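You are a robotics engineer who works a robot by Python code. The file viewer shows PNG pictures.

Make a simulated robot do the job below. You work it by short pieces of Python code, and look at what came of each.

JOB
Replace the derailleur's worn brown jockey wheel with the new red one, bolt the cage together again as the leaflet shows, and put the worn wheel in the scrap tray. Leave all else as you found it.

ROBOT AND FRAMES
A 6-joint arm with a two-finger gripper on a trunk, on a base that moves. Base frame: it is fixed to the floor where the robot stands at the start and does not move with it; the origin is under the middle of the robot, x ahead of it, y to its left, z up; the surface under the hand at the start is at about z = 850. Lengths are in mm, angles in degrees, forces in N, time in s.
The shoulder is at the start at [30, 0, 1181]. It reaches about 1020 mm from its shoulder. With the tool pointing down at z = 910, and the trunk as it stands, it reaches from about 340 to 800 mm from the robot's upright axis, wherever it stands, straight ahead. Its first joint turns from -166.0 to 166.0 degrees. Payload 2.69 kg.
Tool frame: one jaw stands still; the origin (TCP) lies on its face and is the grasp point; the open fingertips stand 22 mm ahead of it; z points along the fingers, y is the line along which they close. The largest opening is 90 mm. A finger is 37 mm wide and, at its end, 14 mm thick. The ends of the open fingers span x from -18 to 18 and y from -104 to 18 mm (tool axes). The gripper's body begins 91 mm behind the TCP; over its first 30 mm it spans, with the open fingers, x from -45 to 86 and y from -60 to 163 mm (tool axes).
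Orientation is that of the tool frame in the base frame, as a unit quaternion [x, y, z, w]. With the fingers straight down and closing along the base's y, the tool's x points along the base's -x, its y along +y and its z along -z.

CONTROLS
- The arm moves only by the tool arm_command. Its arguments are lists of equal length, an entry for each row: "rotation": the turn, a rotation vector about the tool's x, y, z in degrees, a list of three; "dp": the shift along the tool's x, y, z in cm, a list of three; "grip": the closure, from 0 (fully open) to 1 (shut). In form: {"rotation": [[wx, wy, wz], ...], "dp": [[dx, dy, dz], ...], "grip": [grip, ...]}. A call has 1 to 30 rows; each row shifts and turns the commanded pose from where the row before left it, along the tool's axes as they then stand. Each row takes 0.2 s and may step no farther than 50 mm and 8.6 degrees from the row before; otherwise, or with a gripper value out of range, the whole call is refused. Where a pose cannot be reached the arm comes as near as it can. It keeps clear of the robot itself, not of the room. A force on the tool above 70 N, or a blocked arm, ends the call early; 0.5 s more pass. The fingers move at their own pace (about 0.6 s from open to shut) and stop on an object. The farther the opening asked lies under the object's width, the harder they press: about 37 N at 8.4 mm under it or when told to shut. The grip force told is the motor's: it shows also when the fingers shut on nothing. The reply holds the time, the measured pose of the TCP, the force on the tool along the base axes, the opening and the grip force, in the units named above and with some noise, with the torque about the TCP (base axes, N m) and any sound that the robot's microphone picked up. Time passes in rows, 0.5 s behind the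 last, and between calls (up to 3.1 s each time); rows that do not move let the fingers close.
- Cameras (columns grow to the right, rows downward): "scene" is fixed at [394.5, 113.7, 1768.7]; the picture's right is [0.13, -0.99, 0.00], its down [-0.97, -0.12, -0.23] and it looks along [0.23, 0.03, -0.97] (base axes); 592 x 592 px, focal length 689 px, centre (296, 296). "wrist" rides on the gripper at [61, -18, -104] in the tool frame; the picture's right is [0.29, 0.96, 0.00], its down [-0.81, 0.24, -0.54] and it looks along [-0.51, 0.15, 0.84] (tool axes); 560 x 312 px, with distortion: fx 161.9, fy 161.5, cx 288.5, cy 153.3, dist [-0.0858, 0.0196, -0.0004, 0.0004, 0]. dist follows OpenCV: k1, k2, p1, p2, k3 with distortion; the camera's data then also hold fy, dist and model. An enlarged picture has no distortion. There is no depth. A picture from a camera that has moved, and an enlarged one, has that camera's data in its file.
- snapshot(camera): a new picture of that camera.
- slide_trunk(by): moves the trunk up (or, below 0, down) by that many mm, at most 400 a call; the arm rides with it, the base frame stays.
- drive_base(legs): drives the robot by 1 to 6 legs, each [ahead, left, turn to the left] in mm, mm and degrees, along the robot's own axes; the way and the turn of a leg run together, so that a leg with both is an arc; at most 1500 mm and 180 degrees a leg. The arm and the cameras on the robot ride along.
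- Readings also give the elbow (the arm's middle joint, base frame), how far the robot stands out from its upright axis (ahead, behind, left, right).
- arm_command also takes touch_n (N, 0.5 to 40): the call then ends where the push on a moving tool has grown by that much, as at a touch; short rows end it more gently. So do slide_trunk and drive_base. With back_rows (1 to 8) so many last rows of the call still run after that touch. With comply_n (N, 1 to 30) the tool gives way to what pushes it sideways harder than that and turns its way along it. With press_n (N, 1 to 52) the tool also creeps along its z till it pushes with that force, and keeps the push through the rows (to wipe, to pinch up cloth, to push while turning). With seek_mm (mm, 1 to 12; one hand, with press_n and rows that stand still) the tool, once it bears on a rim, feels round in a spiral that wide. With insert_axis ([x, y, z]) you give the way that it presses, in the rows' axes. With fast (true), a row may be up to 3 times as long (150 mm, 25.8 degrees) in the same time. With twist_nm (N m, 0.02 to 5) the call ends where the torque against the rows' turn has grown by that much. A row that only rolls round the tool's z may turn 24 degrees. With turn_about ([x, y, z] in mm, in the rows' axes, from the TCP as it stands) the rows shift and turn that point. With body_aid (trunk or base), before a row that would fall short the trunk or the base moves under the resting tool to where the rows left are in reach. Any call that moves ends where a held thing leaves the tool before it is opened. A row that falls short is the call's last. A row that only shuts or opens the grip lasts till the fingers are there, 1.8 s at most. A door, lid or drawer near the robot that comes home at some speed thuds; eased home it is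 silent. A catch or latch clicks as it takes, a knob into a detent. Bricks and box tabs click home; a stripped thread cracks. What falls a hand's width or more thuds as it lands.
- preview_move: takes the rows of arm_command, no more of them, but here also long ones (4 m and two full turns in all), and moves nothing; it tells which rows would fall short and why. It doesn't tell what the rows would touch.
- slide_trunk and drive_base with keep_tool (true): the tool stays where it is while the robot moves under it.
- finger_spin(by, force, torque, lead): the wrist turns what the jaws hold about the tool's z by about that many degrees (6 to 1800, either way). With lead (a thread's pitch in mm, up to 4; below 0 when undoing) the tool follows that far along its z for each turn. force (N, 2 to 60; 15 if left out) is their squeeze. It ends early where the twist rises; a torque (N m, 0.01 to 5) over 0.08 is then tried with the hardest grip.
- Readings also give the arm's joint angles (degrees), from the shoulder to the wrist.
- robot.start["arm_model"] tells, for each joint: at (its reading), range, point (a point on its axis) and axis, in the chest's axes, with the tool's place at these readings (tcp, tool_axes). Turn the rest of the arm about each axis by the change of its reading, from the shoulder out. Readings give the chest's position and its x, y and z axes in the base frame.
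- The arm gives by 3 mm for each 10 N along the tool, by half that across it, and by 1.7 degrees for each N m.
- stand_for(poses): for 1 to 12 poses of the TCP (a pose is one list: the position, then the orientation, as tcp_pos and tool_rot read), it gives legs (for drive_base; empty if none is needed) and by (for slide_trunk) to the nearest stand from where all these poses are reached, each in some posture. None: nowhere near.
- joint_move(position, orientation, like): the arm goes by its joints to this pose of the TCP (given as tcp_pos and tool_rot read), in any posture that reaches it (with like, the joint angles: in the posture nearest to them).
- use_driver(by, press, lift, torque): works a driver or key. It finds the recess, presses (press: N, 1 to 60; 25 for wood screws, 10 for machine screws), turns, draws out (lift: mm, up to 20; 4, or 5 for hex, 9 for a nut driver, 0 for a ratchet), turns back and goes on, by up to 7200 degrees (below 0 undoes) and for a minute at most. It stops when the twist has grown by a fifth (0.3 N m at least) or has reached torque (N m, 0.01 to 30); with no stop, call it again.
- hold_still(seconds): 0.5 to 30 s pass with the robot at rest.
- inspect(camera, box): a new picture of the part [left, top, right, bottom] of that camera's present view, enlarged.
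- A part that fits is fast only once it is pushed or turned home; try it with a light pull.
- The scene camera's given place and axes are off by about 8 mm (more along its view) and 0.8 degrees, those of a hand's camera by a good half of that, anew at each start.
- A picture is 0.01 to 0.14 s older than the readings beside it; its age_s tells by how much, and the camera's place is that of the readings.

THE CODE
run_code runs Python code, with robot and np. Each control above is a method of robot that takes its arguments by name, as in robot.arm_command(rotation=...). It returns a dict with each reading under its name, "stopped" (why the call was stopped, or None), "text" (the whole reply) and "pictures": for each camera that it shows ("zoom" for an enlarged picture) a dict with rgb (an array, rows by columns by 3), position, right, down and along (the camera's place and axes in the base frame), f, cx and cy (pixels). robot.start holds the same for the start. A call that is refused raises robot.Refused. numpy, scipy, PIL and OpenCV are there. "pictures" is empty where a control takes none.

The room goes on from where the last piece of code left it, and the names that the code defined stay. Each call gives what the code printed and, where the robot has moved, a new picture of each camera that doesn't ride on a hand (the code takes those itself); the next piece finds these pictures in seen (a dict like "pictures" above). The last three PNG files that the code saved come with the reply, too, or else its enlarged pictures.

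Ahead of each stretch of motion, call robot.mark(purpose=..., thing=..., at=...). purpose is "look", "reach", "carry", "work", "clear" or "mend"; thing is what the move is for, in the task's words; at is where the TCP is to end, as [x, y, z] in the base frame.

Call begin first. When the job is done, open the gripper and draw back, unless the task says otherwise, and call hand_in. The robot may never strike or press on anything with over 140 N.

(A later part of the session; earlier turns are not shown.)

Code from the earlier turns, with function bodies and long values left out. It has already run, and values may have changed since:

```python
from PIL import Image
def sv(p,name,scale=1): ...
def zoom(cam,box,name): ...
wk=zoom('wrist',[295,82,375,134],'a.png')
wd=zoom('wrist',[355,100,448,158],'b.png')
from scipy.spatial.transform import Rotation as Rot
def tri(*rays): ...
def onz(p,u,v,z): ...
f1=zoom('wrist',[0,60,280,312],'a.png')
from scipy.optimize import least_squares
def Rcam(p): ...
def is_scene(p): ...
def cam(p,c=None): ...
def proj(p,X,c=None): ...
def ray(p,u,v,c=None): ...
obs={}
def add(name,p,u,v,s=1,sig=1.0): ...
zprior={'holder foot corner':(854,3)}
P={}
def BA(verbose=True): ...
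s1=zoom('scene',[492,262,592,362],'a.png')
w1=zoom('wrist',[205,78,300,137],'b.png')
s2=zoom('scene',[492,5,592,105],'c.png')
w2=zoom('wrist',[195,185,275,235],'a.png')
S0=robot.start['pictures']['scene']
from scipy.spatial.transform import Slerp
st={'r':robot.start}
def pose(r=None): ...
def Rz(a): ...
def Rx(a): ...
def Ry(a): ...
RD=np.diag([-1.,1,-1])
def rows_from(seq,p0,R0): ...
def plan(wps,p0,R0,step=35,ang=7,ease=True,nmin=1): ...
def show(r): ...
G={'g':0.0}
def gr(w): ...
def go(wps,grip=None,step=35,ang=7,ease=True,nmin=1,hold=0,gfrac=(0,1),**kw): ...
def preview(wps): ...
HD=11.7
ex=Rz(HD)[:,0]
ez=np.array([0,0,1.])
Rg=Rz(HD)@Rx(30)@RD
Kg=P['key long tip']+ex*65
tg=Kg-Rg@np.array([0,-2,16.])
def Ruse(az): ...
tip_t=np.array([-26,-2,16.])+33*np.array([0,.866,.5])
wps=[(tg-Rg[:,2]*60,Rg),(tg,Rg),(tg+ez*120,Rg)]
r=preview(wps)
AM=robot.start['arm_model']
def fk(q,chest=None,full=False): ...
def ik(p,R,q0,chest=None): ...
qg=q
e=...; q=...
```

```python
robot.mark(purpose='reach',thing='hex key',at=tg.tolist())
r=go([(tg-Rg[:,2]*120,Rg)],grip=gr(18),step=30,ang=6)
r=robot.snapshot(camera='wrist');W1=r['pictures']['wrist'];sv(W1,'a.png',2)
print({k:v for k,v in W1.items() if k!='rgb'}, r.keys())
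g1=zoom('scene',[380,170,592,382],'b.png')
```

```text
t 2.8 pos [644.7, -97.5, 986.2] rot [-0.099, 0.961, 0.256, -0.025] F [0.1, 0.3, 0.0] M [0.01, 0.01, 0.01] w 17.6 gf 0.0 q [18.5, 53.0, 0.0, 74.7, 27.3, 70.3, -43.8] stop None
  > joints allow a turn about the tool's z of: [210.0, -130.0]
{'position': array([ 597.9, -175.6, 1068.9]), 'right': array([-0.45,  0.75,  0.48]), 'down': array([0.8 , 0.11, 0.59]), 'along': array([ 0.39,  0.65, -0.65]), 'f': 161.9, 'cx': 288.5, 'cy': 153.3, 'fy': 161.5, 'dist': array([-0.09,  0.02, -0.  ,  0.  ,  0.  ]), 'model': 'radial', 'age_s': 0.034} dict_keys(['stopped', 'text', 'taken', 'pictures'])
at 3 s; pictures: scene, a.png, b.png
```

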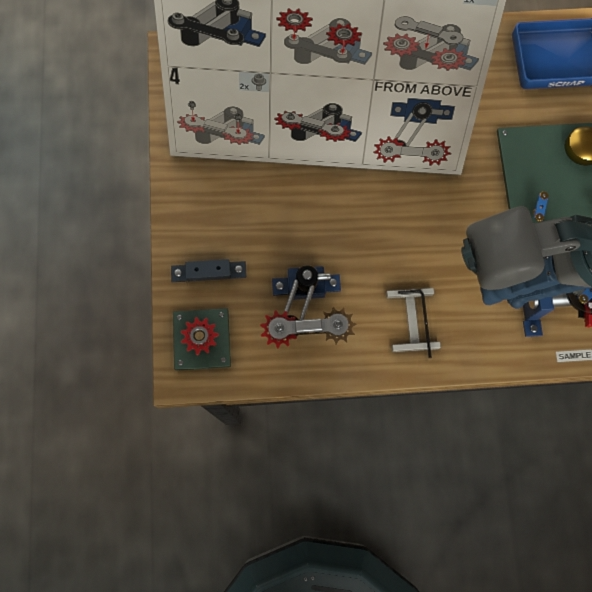

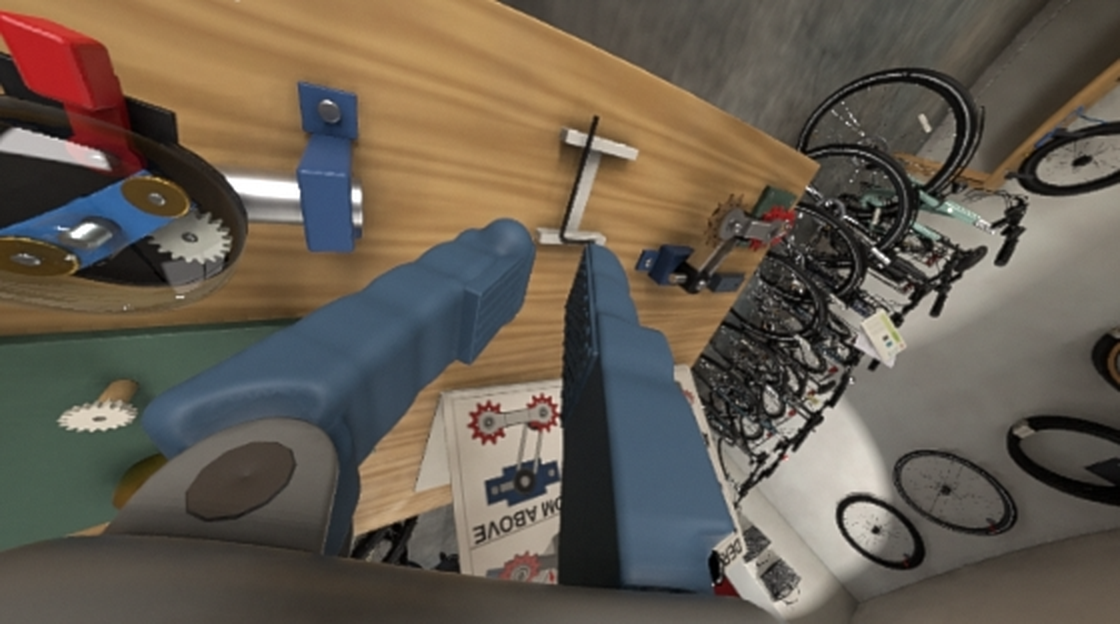

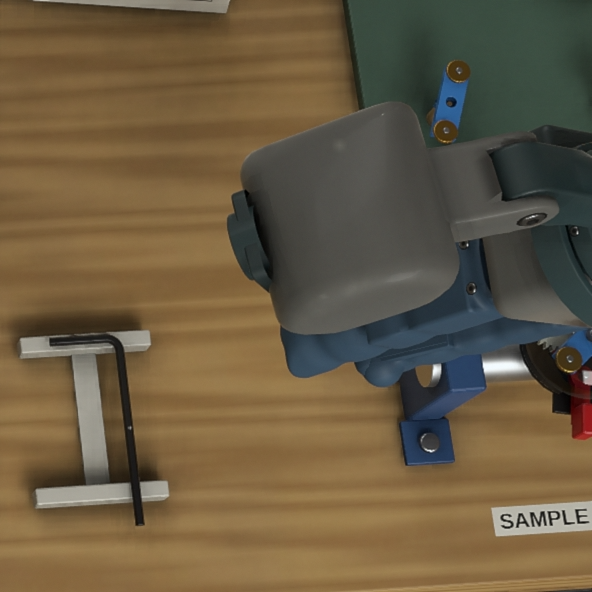

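```python
k1=zoom('wrist',[235,52,365,126],'a.png');sv(k1,'a.png',2)
k2=zoom('wrist',[215,100,345,215],'b.png');sv(k2,'b.png',2)
k3=zoom('wrist',[312,88,412,150],'c.png');sv(k3,'c.png',2)
```

```text
at 3 s; pictures: a.png, b.png, c.png
```

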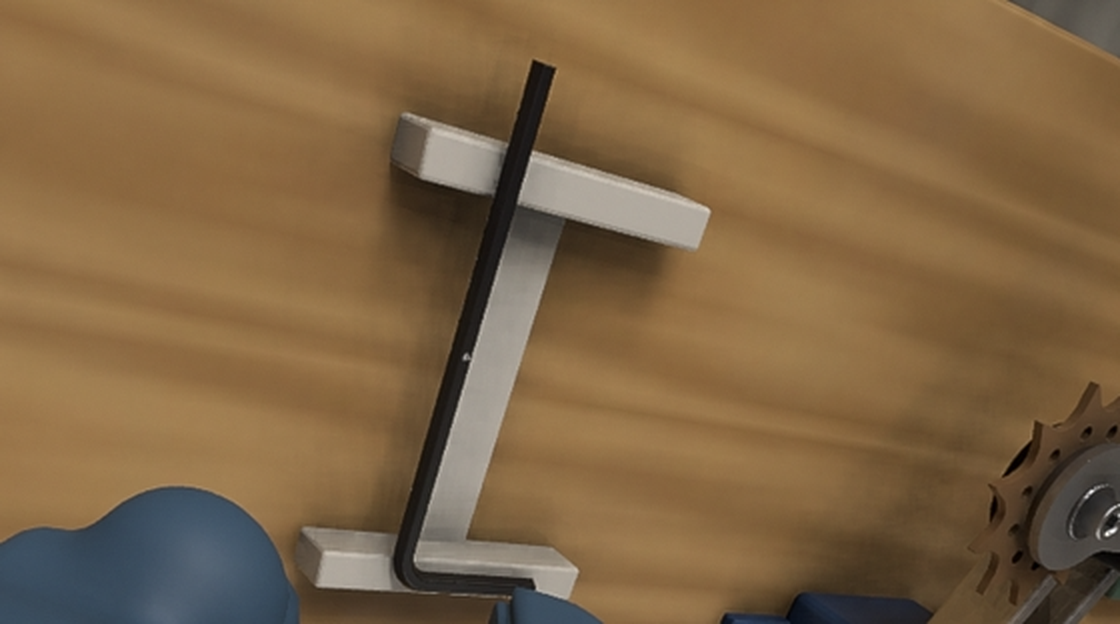

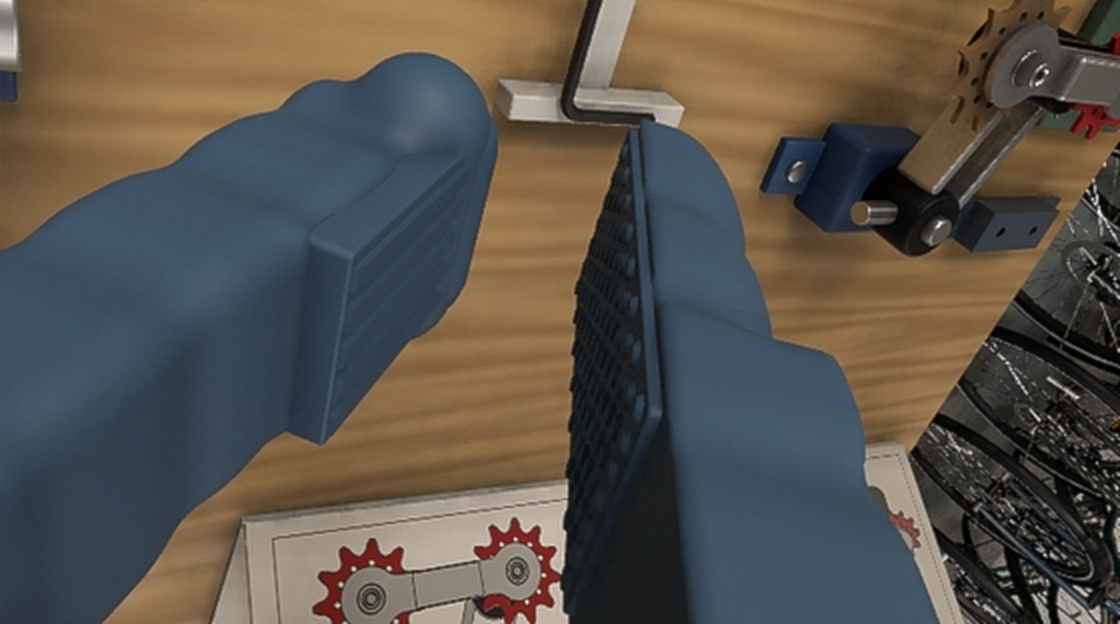

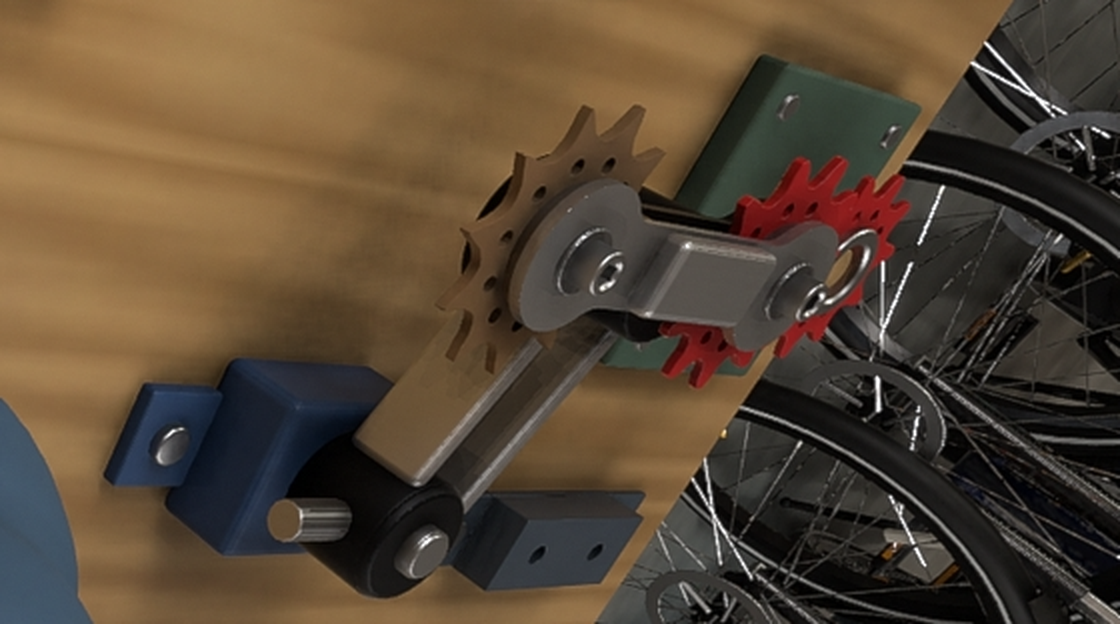

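```python
add('key long tip',k1,544,64,2,1.0);add('key dot',k1,467,357,2);add('far bar top corner R front',k1,322,552,2);add('near bar top corner L front',k1,711,210,2)
add('strip near far bar L',k1,466,541,2,50)
obs['strip near far bar L'].pop()
add('bolt R',k3,607,273,2);add('bolt L',k3,813,301,2,1.5);add('pivot top',k3,427,554,2);add('rivet R',k3,172,445,2);add('hole R',k3,538,555,2);add('hole L',k3,596,550,2)
add('green rivet',k3,791,105,2);add('green rivet2',k3,893,136,2);add('new wheel',k3,850,267,2,1.5)
BA()
def toolray(p,u,v,r=None):
    t,R=pose(r);o,d=ray(p,u,v);return R.T@(o-t),R.T@d
def tplane(p,u,v,axis,val,r=None):
    o,d=toolray(p,u,v,r);return o+d*(val-o[axis])/d[axis]
for n,(u,v),xv in [('mov near rear',(352,252),16),('mov near front',(465,160),16),('mov far rear',(325,442),-16),('mov far front',(455,300),-16),('mov tip',(492,120),16),('mov top',(420,52),14),('fix near rear',(655,412),18),('fix near front',(632,130),18),('fix far rear',(568,612),-18),('fix far front',(577,290),-18),('fix tip',(642,121),18.5),('fix outer',(742,240),18.5)]:
    print(n,tplane(k2,u/2,v/2,0,xv))
```

```text
cal {'s': array([-3.77, -5.07, -1.27,  1.17,  0.3 , -0.7 ]), 'w': array([ 0.34, -1.85, -2.82, -0.41,  0.05,  0.21])} sd [4.04 3.99 5.25 0.21 0.27 0.1  2.36 3.   1.94 0.12 0.23 0.11] cost 12.444118224257744
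key long tip [570.43 -45.29 867.23] sd [3.08 1.8  1.93] res [0.4 0.4 0.5]
key dot [616.28 -35.86 869.32] sd [3.16 1.82 1.95] res [1.4 0.4 0.7]
key short tip [653.82   6.36 867.26] sd [3.29 1.71 1.94] res [0.3 0.3]
far bar top corner R front [660.88 -43.13 864.14] sd [3.29 1.9  1.91] res [1.  0.6 0.3]
near bar top corner L front [574.59   4.04 864.21] sd [3.08 1.63 1.91] res [1.9 0.5 0.8]
strip near far bar L [651.93  -6.4  855.51] sd [3.3  1.77 2.17] res [0. 0.]
bolt R [586.92  84.28 926.99] sd [3.07 1.28 1.63] res [0.3 0.7 0.7]
bolt L [571.84 156.28 927.05] sd [3.06 1.33 1.63] res [0.5 0.5 0.5]
pivot top [650.44 130.76 906.17] sd [3.25 1.41 1.72] res [0.7 1.1 0.6]
rivet R [658.19  94.62 860.08] sd [3.29 1.53 1.91] res [0.3 0.2 0.2]
hole R [654.03 252.58 868.56] sd [3.31 1.69 1.9 ] res [0.8 0.4 0.9]
hole L [647.91 281.84 868.53] sd [3.3  1.82 1.9 ] res [0.6 0.8 0.3]
holder rivet R [659.55 226.25 858.06] sd [3.34 1.67 2.06] res [0.4 0.4]
holder foot corner [672.56 218.89 854.51] sd [3.39 1.67 1.93] res [0.6 0.6]
new wheel [555.38 260.16 884.36] sd [3.07 1.63 1.9 ] res [1.  0.8 3.1]
green rivet [531.   226.13 862.74] sd [3.05 1.46 1.93] res [0.1 0.4 0.3]
green rivet2 [519.67 281.81 862.71] sd [3.05 1.72 1.94] res [0.3 0.3 0.4]
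plate rib corner [588.91 105.17 926.2 ] sd [3.08 1.34 1.82] res [0.2 0.1]
brown tooth [591.99  59.58 914.42] sd [3.1  1.41 1.94] res [0. 0.]
br top nearL [ 642.73 -172.38  914.57] sd [3.31 2.51 2.69] res [0.1 0.1]
br top nearR [ 646.66 -188.36  914.2 ] sd [3.35 2.62 2.85] res [0.2 0.1]
br top farL [ 675.96 -165.22  916.24] sd [3.41 2.5  2.59] res [0.2 0.2]
br rivet [ 632.24 -183.26  857.25] sd [3.35 2.67 3.03] res [0.1 0. ]
label corner [ 605.28 -216.58  850.72] sd [3.31 2.71 1.83] res [0.2 0.2]
mov near rear [ 16.   -29.13 -33.08]
mov near front [ 16.   -21.34  -6.16]
mov far rear [-16.   -29.63 -27.77]
mov far front [-16.   -18.56   8.78]
mov tip [ 16.   -19.46   8.74]
mov top [ 14.   -33.86  33.13]
fix near rear [ 18.     1.16 -49.57]
fix near front [18.    1.08 14.53]
fix far rear [-18.     2.81 -44.28]
fix far front [-18.     2.21  23.73]
fix tip [18.5   2.66 18.05]
fix outer [ 18.5   14.6  -13.18]
at 3 s; pictures: none, as the robot has not moved
```

```python
g2=zoom('scene',[465,240,565,340],'a.png');sv(g2,'a.png',1.5)
k4=zoom('wrist',[225,102,318,190],'b.png')
im=np.clip((k4['rgb'].astype(float)/255)**.7*1.25*255,0,255).astype(np.uint8);Image.fromarray(im).resize((1400,780),Image.LANCZOS).save('b.png')
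im=np.clip((f1['rgb'].astype(float)/255)**.7*1.25*255,0,255).astype(np.uint8);Image.fromarray(im[10:200,80:260]).resize((900,950),Image.LANCZOS).save('c.png')
t,R=pose()
for x in [(18.5,0,22),(18.5,14,22),(18.5,0,0),(18.5,-18,22),(18.5,-32,22),(0,0,22)]:print(x,proj(g2,t+R@np.array(x))*1.5,proj(k4,t+R@np.array(x))*2.5)
```

```text
(18.5, 0, 22) [203.65 581.77] [881.04 157.06]
(18.5, 14, 22) [128.45 575.5 ] [1018.03  195.93]
(18.5, 0, 0) [325.53 542.9 ] [887.29 253.91]
(18.5, -18, 22) [298.47 589.67] [698.06 105.16]
(18.5, -32, 22) [370.81 595.7 ] [550.12  63.19]
(0, 0, 22) [185.13 449.94] [827.67 321.83]
at 3 s; pictures: a.png, b.png, c.png
```

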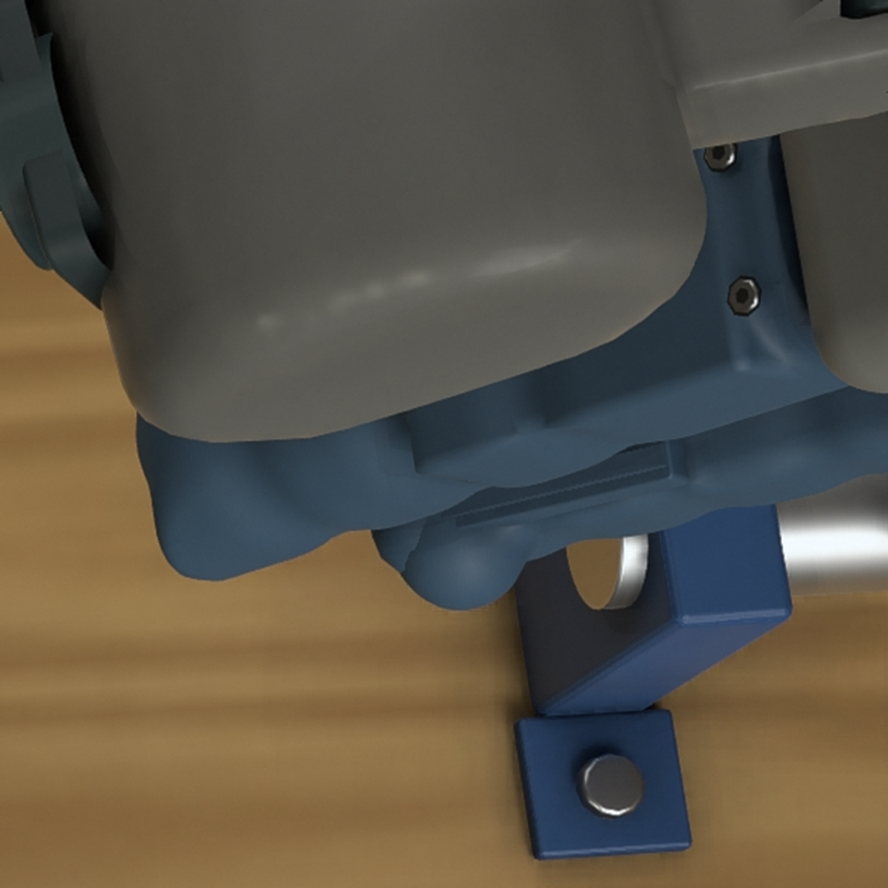

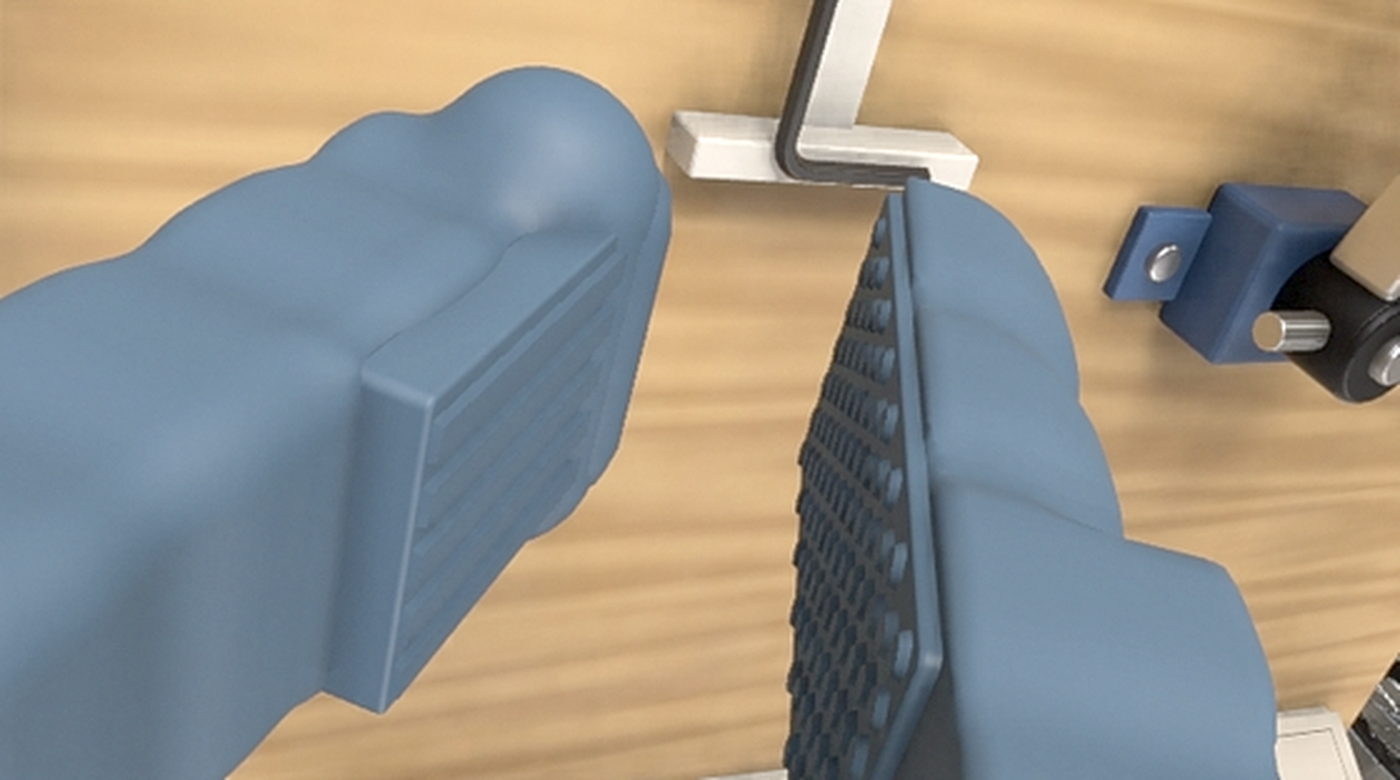

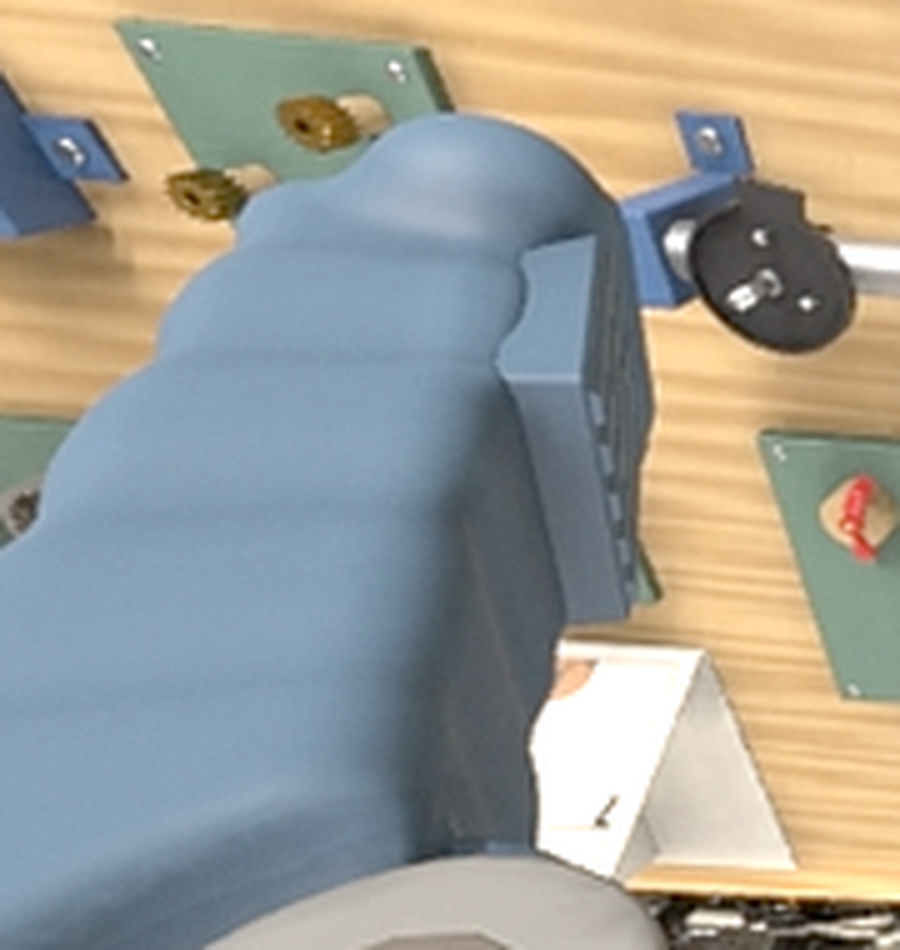

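```python
t,R=pose()
for n,a,b in [('mov pad near rear',(430,402),(668,441)),('mov pad near rear back',(362,375),(673,477)),('mov pad near front',(616,238),(440,516)),('bulb',(540,185),(462,548)),('lip',(668,195),(374,535)),('fix tip',(908,180),(200,578)),('fix step',(1225,568),(417,470))]:
    x,e=tri(ray(k4,a[0]/2.5,a[1]/2.5),ray(g2,b[0]/1.5,b[1]/1.5));print(n,R.T@(x-t),np.round(e,1), 'mm/px',np.linalg.norm(x-k4['position'])/k4['f']/2.5,np.linalg.norm(x-g2['position'])/g2['f']/1.5)
# open finger, start picture
for n,(u,v),xv in [('near rear',(582,378),18),('near front',(596,238),18),('far rear',(630,615),-18),('lip',(625,215),18),('bulb',(455,215),14)]:
    print(n,tplane(f1,80+u/5,10+v/5,0,xv,robot.start))
print('pivot',[tplane(f1,310/2,432/2,0,xv,robot.start) for xv in (18,25,30)])
```

```text
mov pad near rear [ 12.2  -30.02 -31.31] [1.9 1.9] mm/px 0.06400528577138784 0.13851216639977376
mov pad near rear back [ 14.4  -33.93 -29.66] [0.3 0.3] mm/px 0.06461136896125556 0.1390837954791664
mov pad near front [ 13.68 -21.8   -0.67] [0.2 0.2] mm/px 0.08201855321500989 0.1405918259594717
bulb [ 16.2  -28.67   1.93] [0.7 0.7] mm/px 0.08333940825923054 0.1416036321467754
lip [ 14.48 -18.65   8.29] [0.3 0.3] mm/px 0.08758199381689871 0.1411269763310843
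fix tip [18.28  2.83 19.76] [0.4 0.4] mm/px 0.09530684961514677 0.13969277612639336
fix step [ 19.15  21.37 -35.5 ] [0. 0.] mm/px 0.06421835685177692 0.13156203807850594
near rear [ 18.   -71.34 -39.71]
near front [ 18.   -86.09 -16.1 ]
far rear [-18.   -79.66 -29.03]
lip [ 18.   -87.81  -9.45]
bulb [  14.   -102.89  -11.31]
pivot [array([ 18.  , -47.22, -86.22]), array([ 25.  , -43.  , -89.14]), array([ 30.  , -39.98, -91.23])]
at 3 s; pictures: none, as the robot has not moved
```

```python
def brt(p,name,scale=2,gam=.75,gain=1.2,crop=None):
    a=p['rgb']
    if crop is not None:a=a[crop[1]:crop[3],crop[0]:crop[2]]
    im=Image.fromarray(np.clip((a.astype(float)/255)**gam*gain*255,0,255).astype(np.uint8));im.resize((int(im.width*scale),int(im.height*scale)),Image.LANCZOS).save(name)
l1=zoom('scene',[160,0,260,100],'a.png');brt(l1,'a.png',1.7)
l2=zoom('scene',[380,0,480,100],'b.png');brt(l2,'b.png',1.7)
l3=zoom('scene',[170,62,270,162],'c.png');brt(l3,'c.png',1.7)
```

```text
at 3 s; pictures: a.png, b.png, c.png
```

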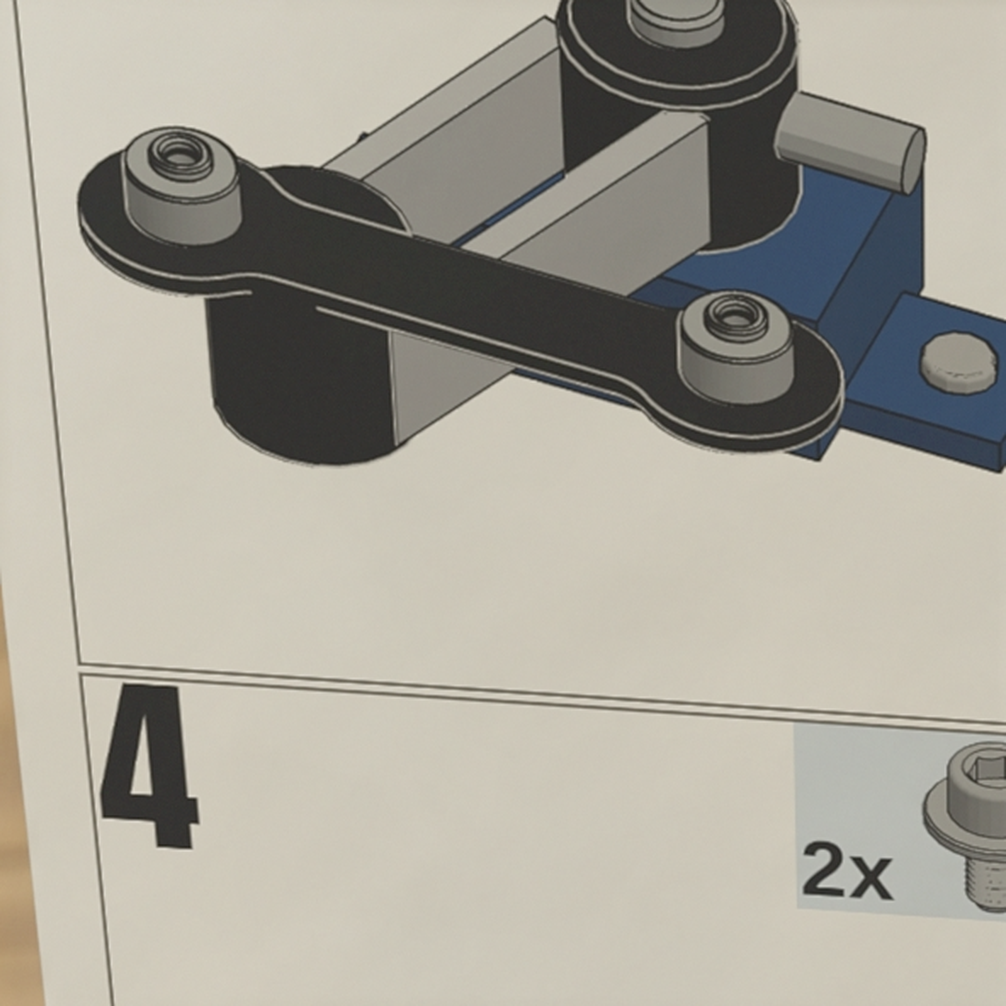

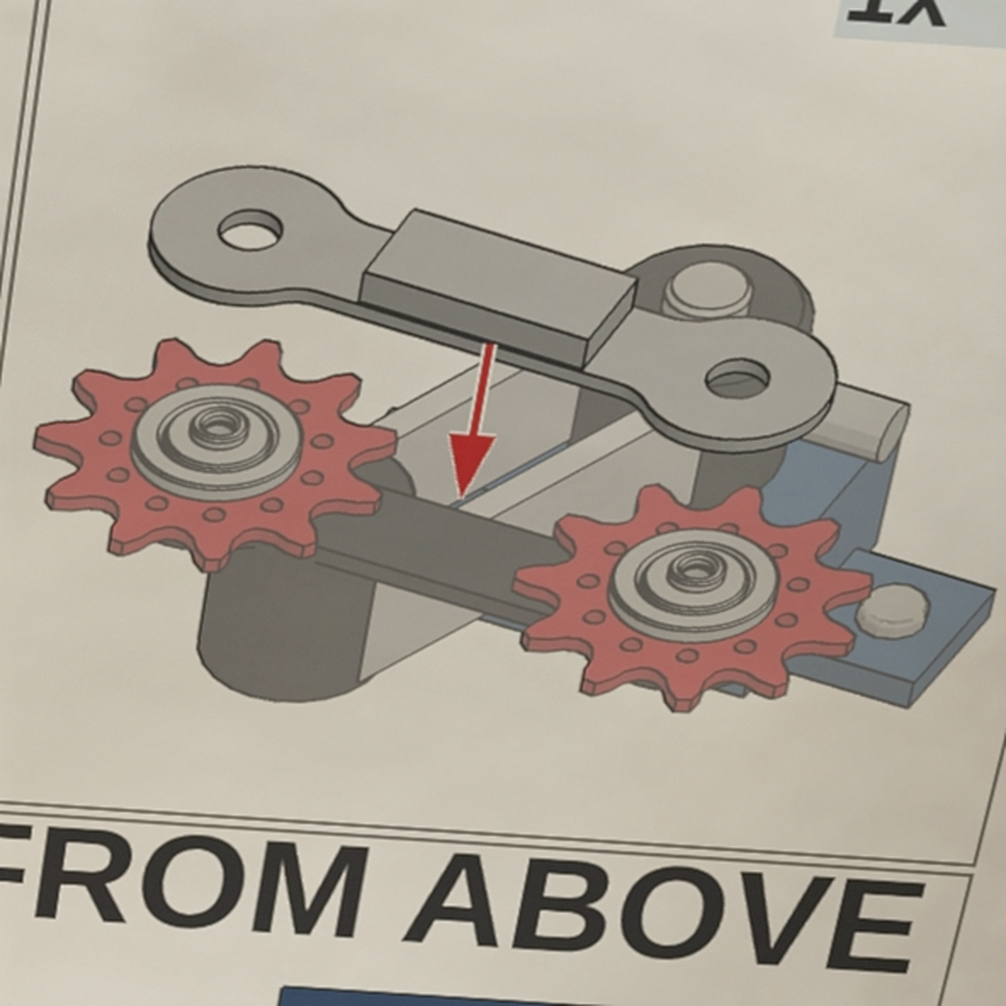

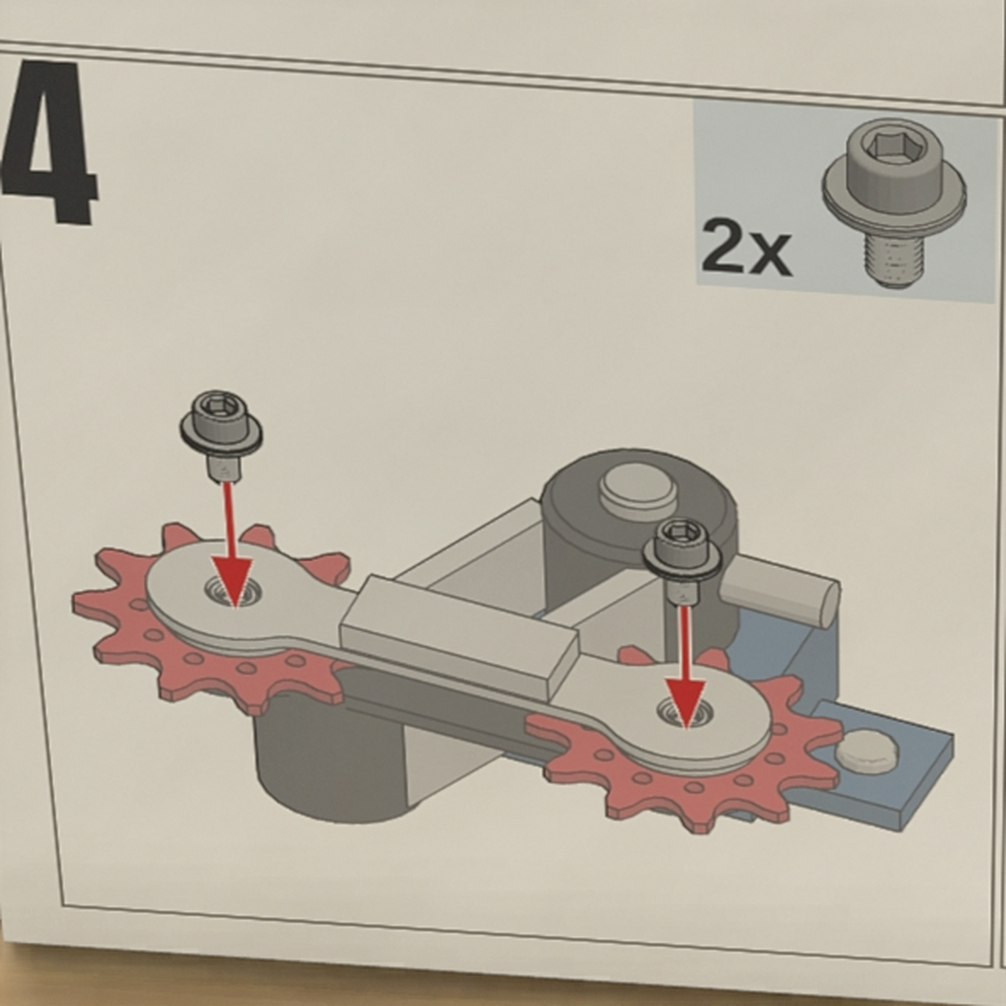

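```python
TH=28
Rg=Rz(HD)@Rx(TH)@RD
Kg=P['key long tip']+ex*56
kt=np.array([0,-12,2.5])
tg=Kg-Rg@kt
robot.mark(purpose='reach',thing='hex key',at=tg.tolist())
r=go([(tg-Rg[:,2]*24,Rg)],grip=gr(16.5),step=25,ang=6)
print(tg-Rg[:,2]*24)
k5=zoom('wrist',[215,25,365,175],'a.png');brt(k5,'a.png',2.4)
k6=zoom('wrist',[235,75,335,135],'b.png');brt(k6,'b.png',2.4)
g3=zoom('scene',[375,270,475,370],'c.png');brt(g3,'c.png',1.5)
```

```text
t 4.7 pos [626.7, -34.2, 896.1] rot [-0.1, 0.965, 0.243, -0.025] F [0.6, -0.6, 0.5] M [-0.01, -0.02, 0.02] w 16.0 gf 0.0 q [13.1, 56.6, 0.0, 83.3, 30.9, 56.8, -46.1] stop None
  > joints allow a turn about the tool's z of: [210.0, -120.0]
[625.64 -35.74 896.26]
at 5 s; pictures: scene, a.png, b.png, c.png
```

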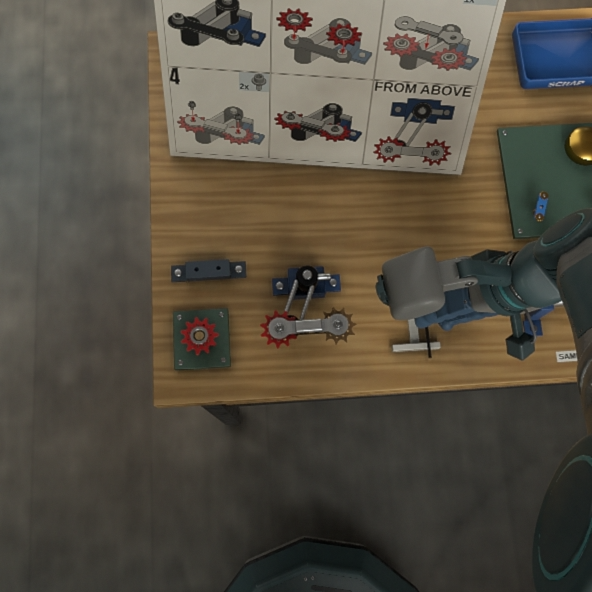

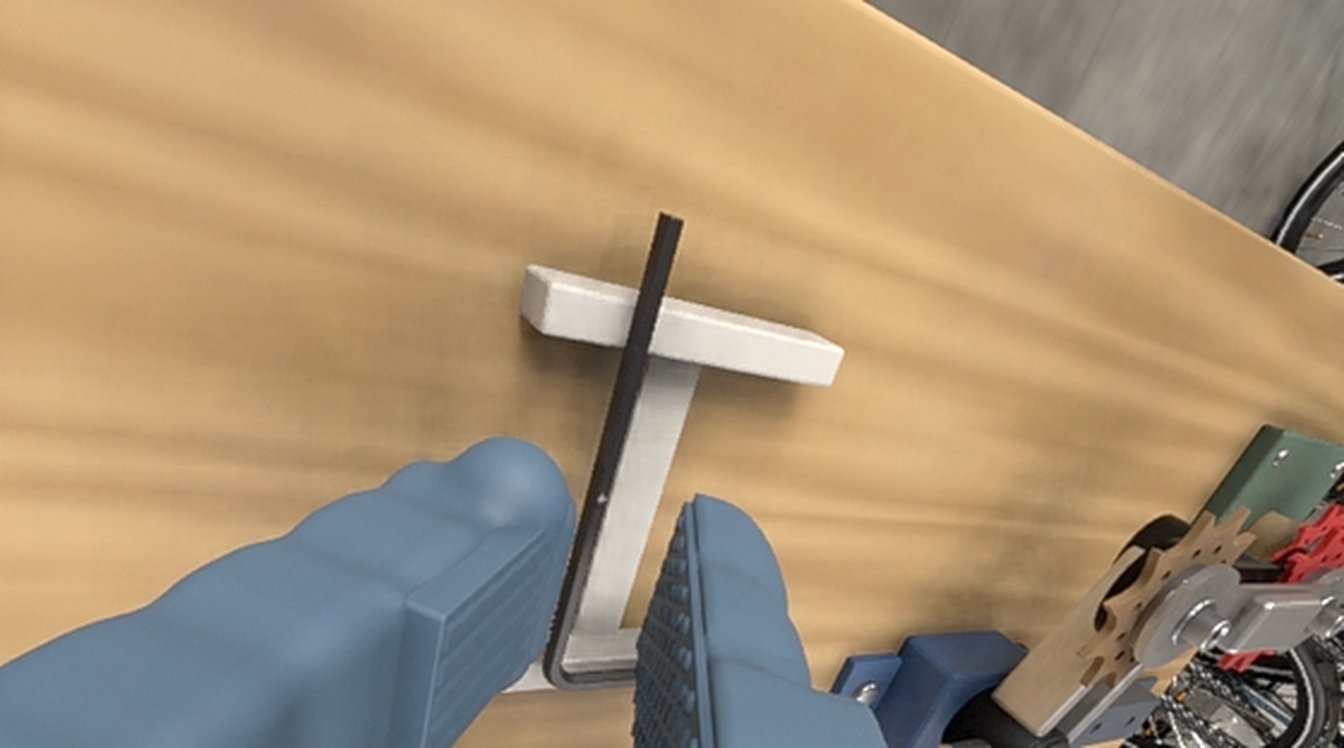

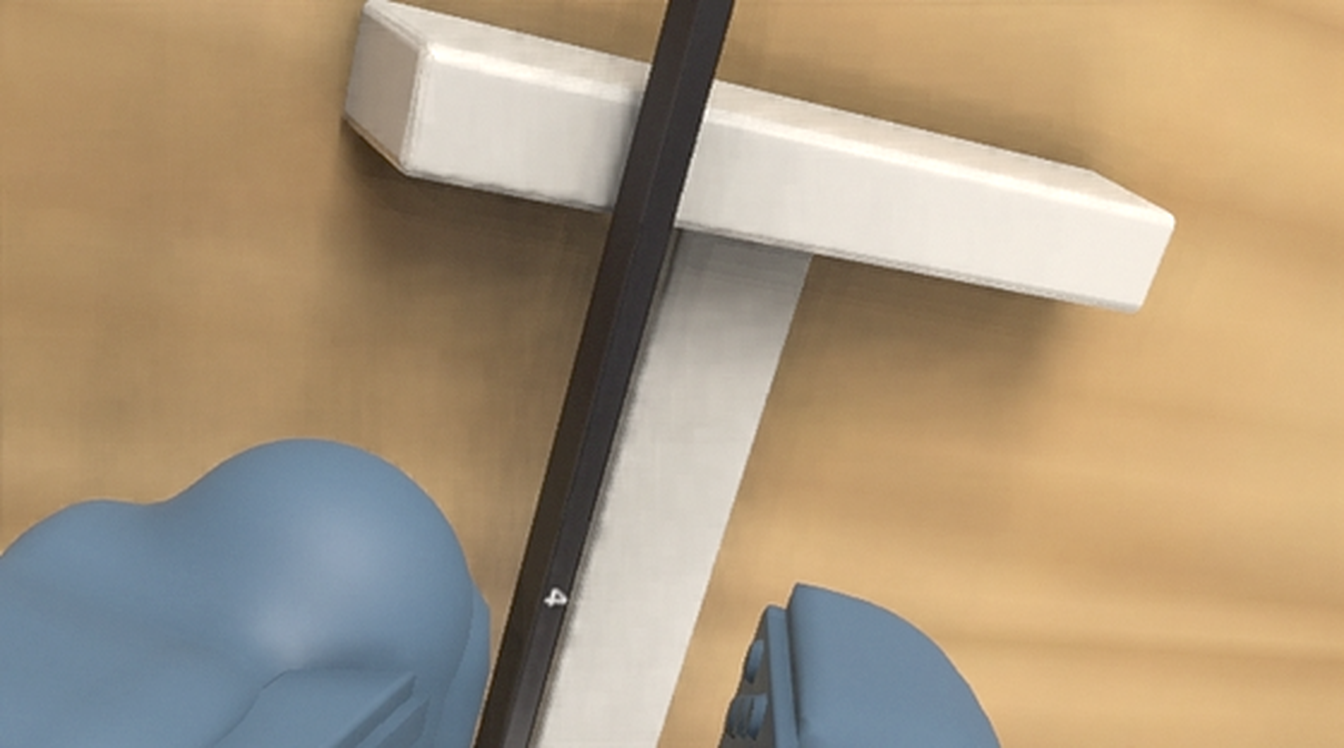

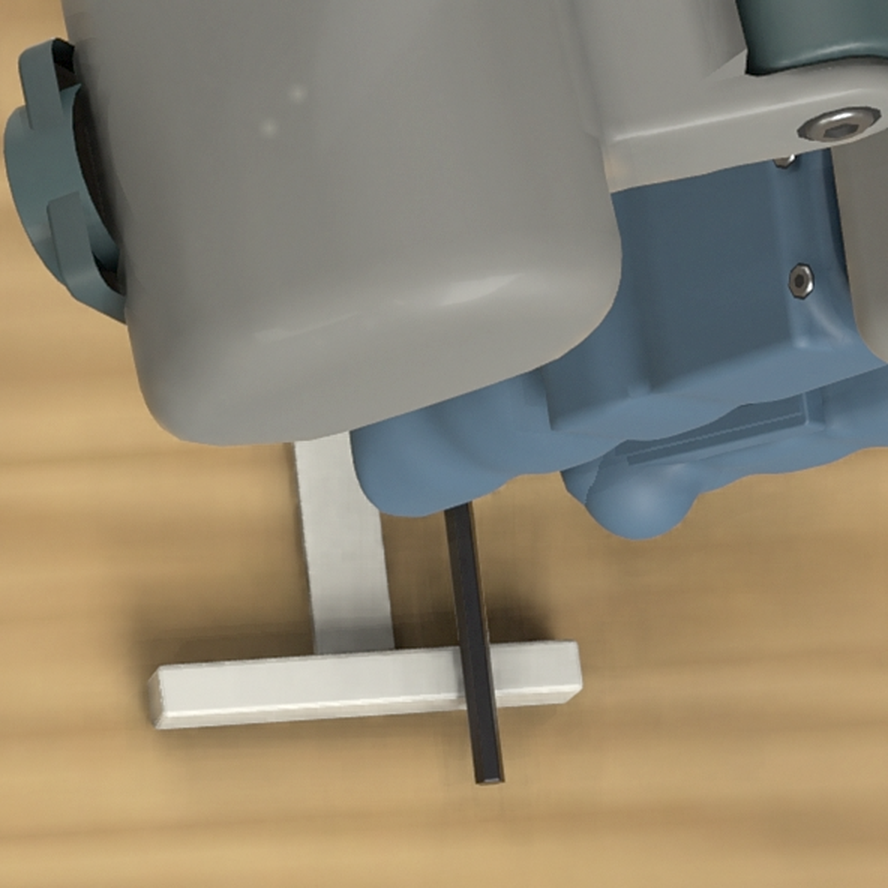

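```python
add('key long tip',k5,672,216,2.4,0.8);add('key dot',k6,555,598,2.4,1.5);add('near bar top corner L front',k6,1174,218,2.4,1.5)
add('rivet R',k5,866,693,2.4);add('green rivet',k5,1281,457,2.4);add('bolt R',k5,1219,633,2.4,1.5)
add('nb R front top',k6,428,47,2.4,1.5);add('nb R front top',k1,430,133,2);add('nb R front top',wk,404,146,2);add('nb R front top',g3,581,691,1.5,1.5)
add('nb R back top',k6,408,173,2.4,1.5);add('nb R back top',k1,420,177,2);add('nb R back top',wk,396,182,2);add('nb R back top',g3,576,642,1.5,1.5)
add('nb R front bot',k6,367,1,2.4,2);add('nb R front bot',k1,403,114,2);add('nb R front bot',wk,393,131,2)
zprior['nb R front bot']=(850.5,2)
BA()
t,R=pose()
for n in ('key long tip','key dot','key short tip'):print(n,R.T@(P[n]-t))
```

```text
cal {'s': array([-7.17, -1.26, -7.41,  1.47,  0.76, -0.72]), 'w': array([ 0.16, -1.81, -8.42, -0.66, -0.77, -0.12])} sd [4.16 3.73 3.48 0.19 0.26 0.1  1.92 2.84 1.18 0.07 0.1  0.1 ] cost 38.817096894243626
key long tip [571.36 -50.49 867.97] sd [2.94 1.45 1.44] res [0.7 0.4 1.3 0.6]
key dot [617.65 -41.12 869.99] sd [3.01 1.47 1.44] res [0.8 0.7 1.2 1.2]
key short tip [655.71   1.41 867.97] sd [3.1  1.37 1.46] res [0. 0.]
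far bar top corner R front [662.82 -48.39 864.28] sd [3.09 1.53 1.42] res [1.6 0.5 1.7]
near bar top corner L front [575.81  -0.93 864.23] sd [2.95 1.31 1.42] res [2.5 0.3 2.  1.3]
strip near far bar L [654.   -11.53 855.75] sd [3.12 1.42 1.83] res [0. 0.]
bolt R [587.97  80.71 926.3 ] sd [2.94 1.06 1.41] res [1.5 1.2 0.1 0.8]
bolt L [573.04 152.94 926.21] sd [2.92 0.89 1.43] res [0.3 0.6 1.5]
pivot top [652.38 127.12 905.42] sd [3.07 1.03 1.5 ] res [1.1 1.4 0.8]
rivet R [660.54  90.38 858.9 ] sd [3.1  1.16 1.54] res [0.8 0.5 0.6 1.3]
hole R [656.89 249.89 865.55] sd [3.13 1.03 1.59] res [0.9 0.1 1.5]
hole L [650.78 279.3  865.46] sd [3.12 1.09 1.59] res [1.  0.7 0.4]
holder rivet R [662.37 223.13 855.5 ] sd [3.16 1.08 1.76] res [0.3 0.3]
holder foot corner [675.45 215.59 852.28] sd [3.2  1.1  1.66] res [0.6 0.7]
new wheel [557.18 257.74 880.92] sd [2.93 0.96 1.65] res [1.  0.8 2.4]
green rivet [532.81 223.53 858.79] sd [2.9  0.89 1.64] res [1.2 0.6 1.3 2.6]
green rivet2 [521.48 279.47 858.65] sd [2.9  0.98 1.64] res [1.1 0.8 1.4]
plate rib corner [590.08 101.53 925.94] sd [2.95 1.04 1.62] res [0.2 0.1]
brown tooth [593.14  55.52 914.64] sd [2.96 1.14 1.69] res [0.3 0.2]
br top nearL [ 643.96 -178.28  916.8 ] sd [3.13 1.98 2.43] res [0. 0.]
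br top nearR [ 647.99 -194.48  916.32] sd [3.16 2.06 2.64] res [0.3 0.3]
br top farL [ 677.43 -171.06  918.81] sd [3.19 1.99 2.32] res [0.5 0.4]
br rivet [ 634.13 -190.12  857.58] sd [3.19 2.05 2.9 ] res [0.2 0.1]
label corner [ 606.97 -224.01  850.47] sd [3.17 2.01 1.81] res [0. 0.]
nb R front top [588.19 -63.26 865.39] sd [2.96 1.51 1.46] res [0.1 0.5 1.1 2.6]
nb R back top [595.11 -61.91 866.1 ] sd [2.97 1.51 1.46] res [1.4 1.1 0.6 1.1]
nb R front bot [588.05 -63.54 854.8 ] sd [2.97 1.72 1.86] res [1.7 1.3 0.5]
key long tip [ 57.52 -17.37  22.58]
key dot [ 10.29 -16.69  20.67]
key short tip [-35.68  12.13  38.47]
at 5 s; pictures: none, as the robot has not moved
```

```python
poses=[pose(robot.start),(np.array([644.7,-97.5,986.2]),Rot.from_quat([-0.099,0.961,0.256,-0.025]).as_matrix()),pose()]
for (t,R),ps in zip(poses,[(wk,wd,f1),(W1,k1,k3,k4),(k5,k6)]):
    for p in ps:print(R.T@(p['position']-t),np.degrees(Rot.from_matrix(R.T@Rcam(p)).as_rotvec()),p['age_s'])
print(st['r']['text'])
print(fk(st['r']['joint angles'])[0])
g4=zoom('scene',[430,240,530,340],'a.png');brt(g4,'a.png',1.5)
k7=zoom('wrist',[225,102,318,190],'b.png');brt(k7,'b.png',2.5)
k8=zoom('wrist',[315,120,410,180],'c.png');brt(k8,'c.png',2.5)
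for p in (k7,k8):print(R.T@(p['position']-t),np.degrees(Rot.from_matrix(R.T@Rcam(p)).as_rotvec()),p['age_s'])
```

```text
[  60.81  -19.   -103.98] [-27.89 -20.71  71.13] 0.045
[  60.81  -19.   -103.98] [-27.89 -20.71  71.13] 0.045
[  60.81  -19.   -103.98] [-27.89 -20.71  71.13] 0.045
[  61.47  -16.89 -105.19] [-28.02 -20.57  71.21] 0.034
[  61.47  -16.89 -105.19] [-28.02 -20.57  71.21] 0.034
[  61.47  -16.89 -105.19] [-28.02 -20.57  71.21] 0.034
[  61.47  -16.89 -105.19] [-28.02 -20.57  71.21] 0.034
[  59.93  -17.67 -105.01] [-27.81 -20.74  71.22] 0.032
[  59.93  -17.67 -105.01] [-27.81 -20.74  71.22] 0.032
time_s: 4.7
tcp_pos: [626.7, -34.2, 896.1]
tool_rot: [-0.1, 0.965, 0.243, -0.025]
wrist_force: [0.6, -0.6, 0.5]
moment: [-0.01, -0.02, 0.02]
gripper_width: 16.0
grasp_force: 0.0
joint angles: [13.1, 56.6, 0.0, 83.3, 30.9, 56.8, -46.1]
elbow: [382.6, -80.9, 1373.1]
joints allow a turn about the tool's z of: [210.0, -120.0]
trunk travel left (down, up): [-250.0, 290.0]
robot x, y, heading: [-5.9, 0.8, 0.1]
stands out: [712.0, 270.0, 270.0, 270.0]
chest position: [5.9, -1.0, 1181.7]
chest axes: [[1.0, 0.0, -0.0038], [0.0, 1.0, 0.0007], [0.0038, -0.0007, 1.0]]
[624.94 -33.19 901.54]
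[  59.93  -17.67 -105.01] [-27.81 -20.74  71.22] 0.032
[  59.93  -17.67 -105.01] [-27.81 -20.74  71.22] 0.032
at 5 s; pictures: a.png, b.png, c.png
```

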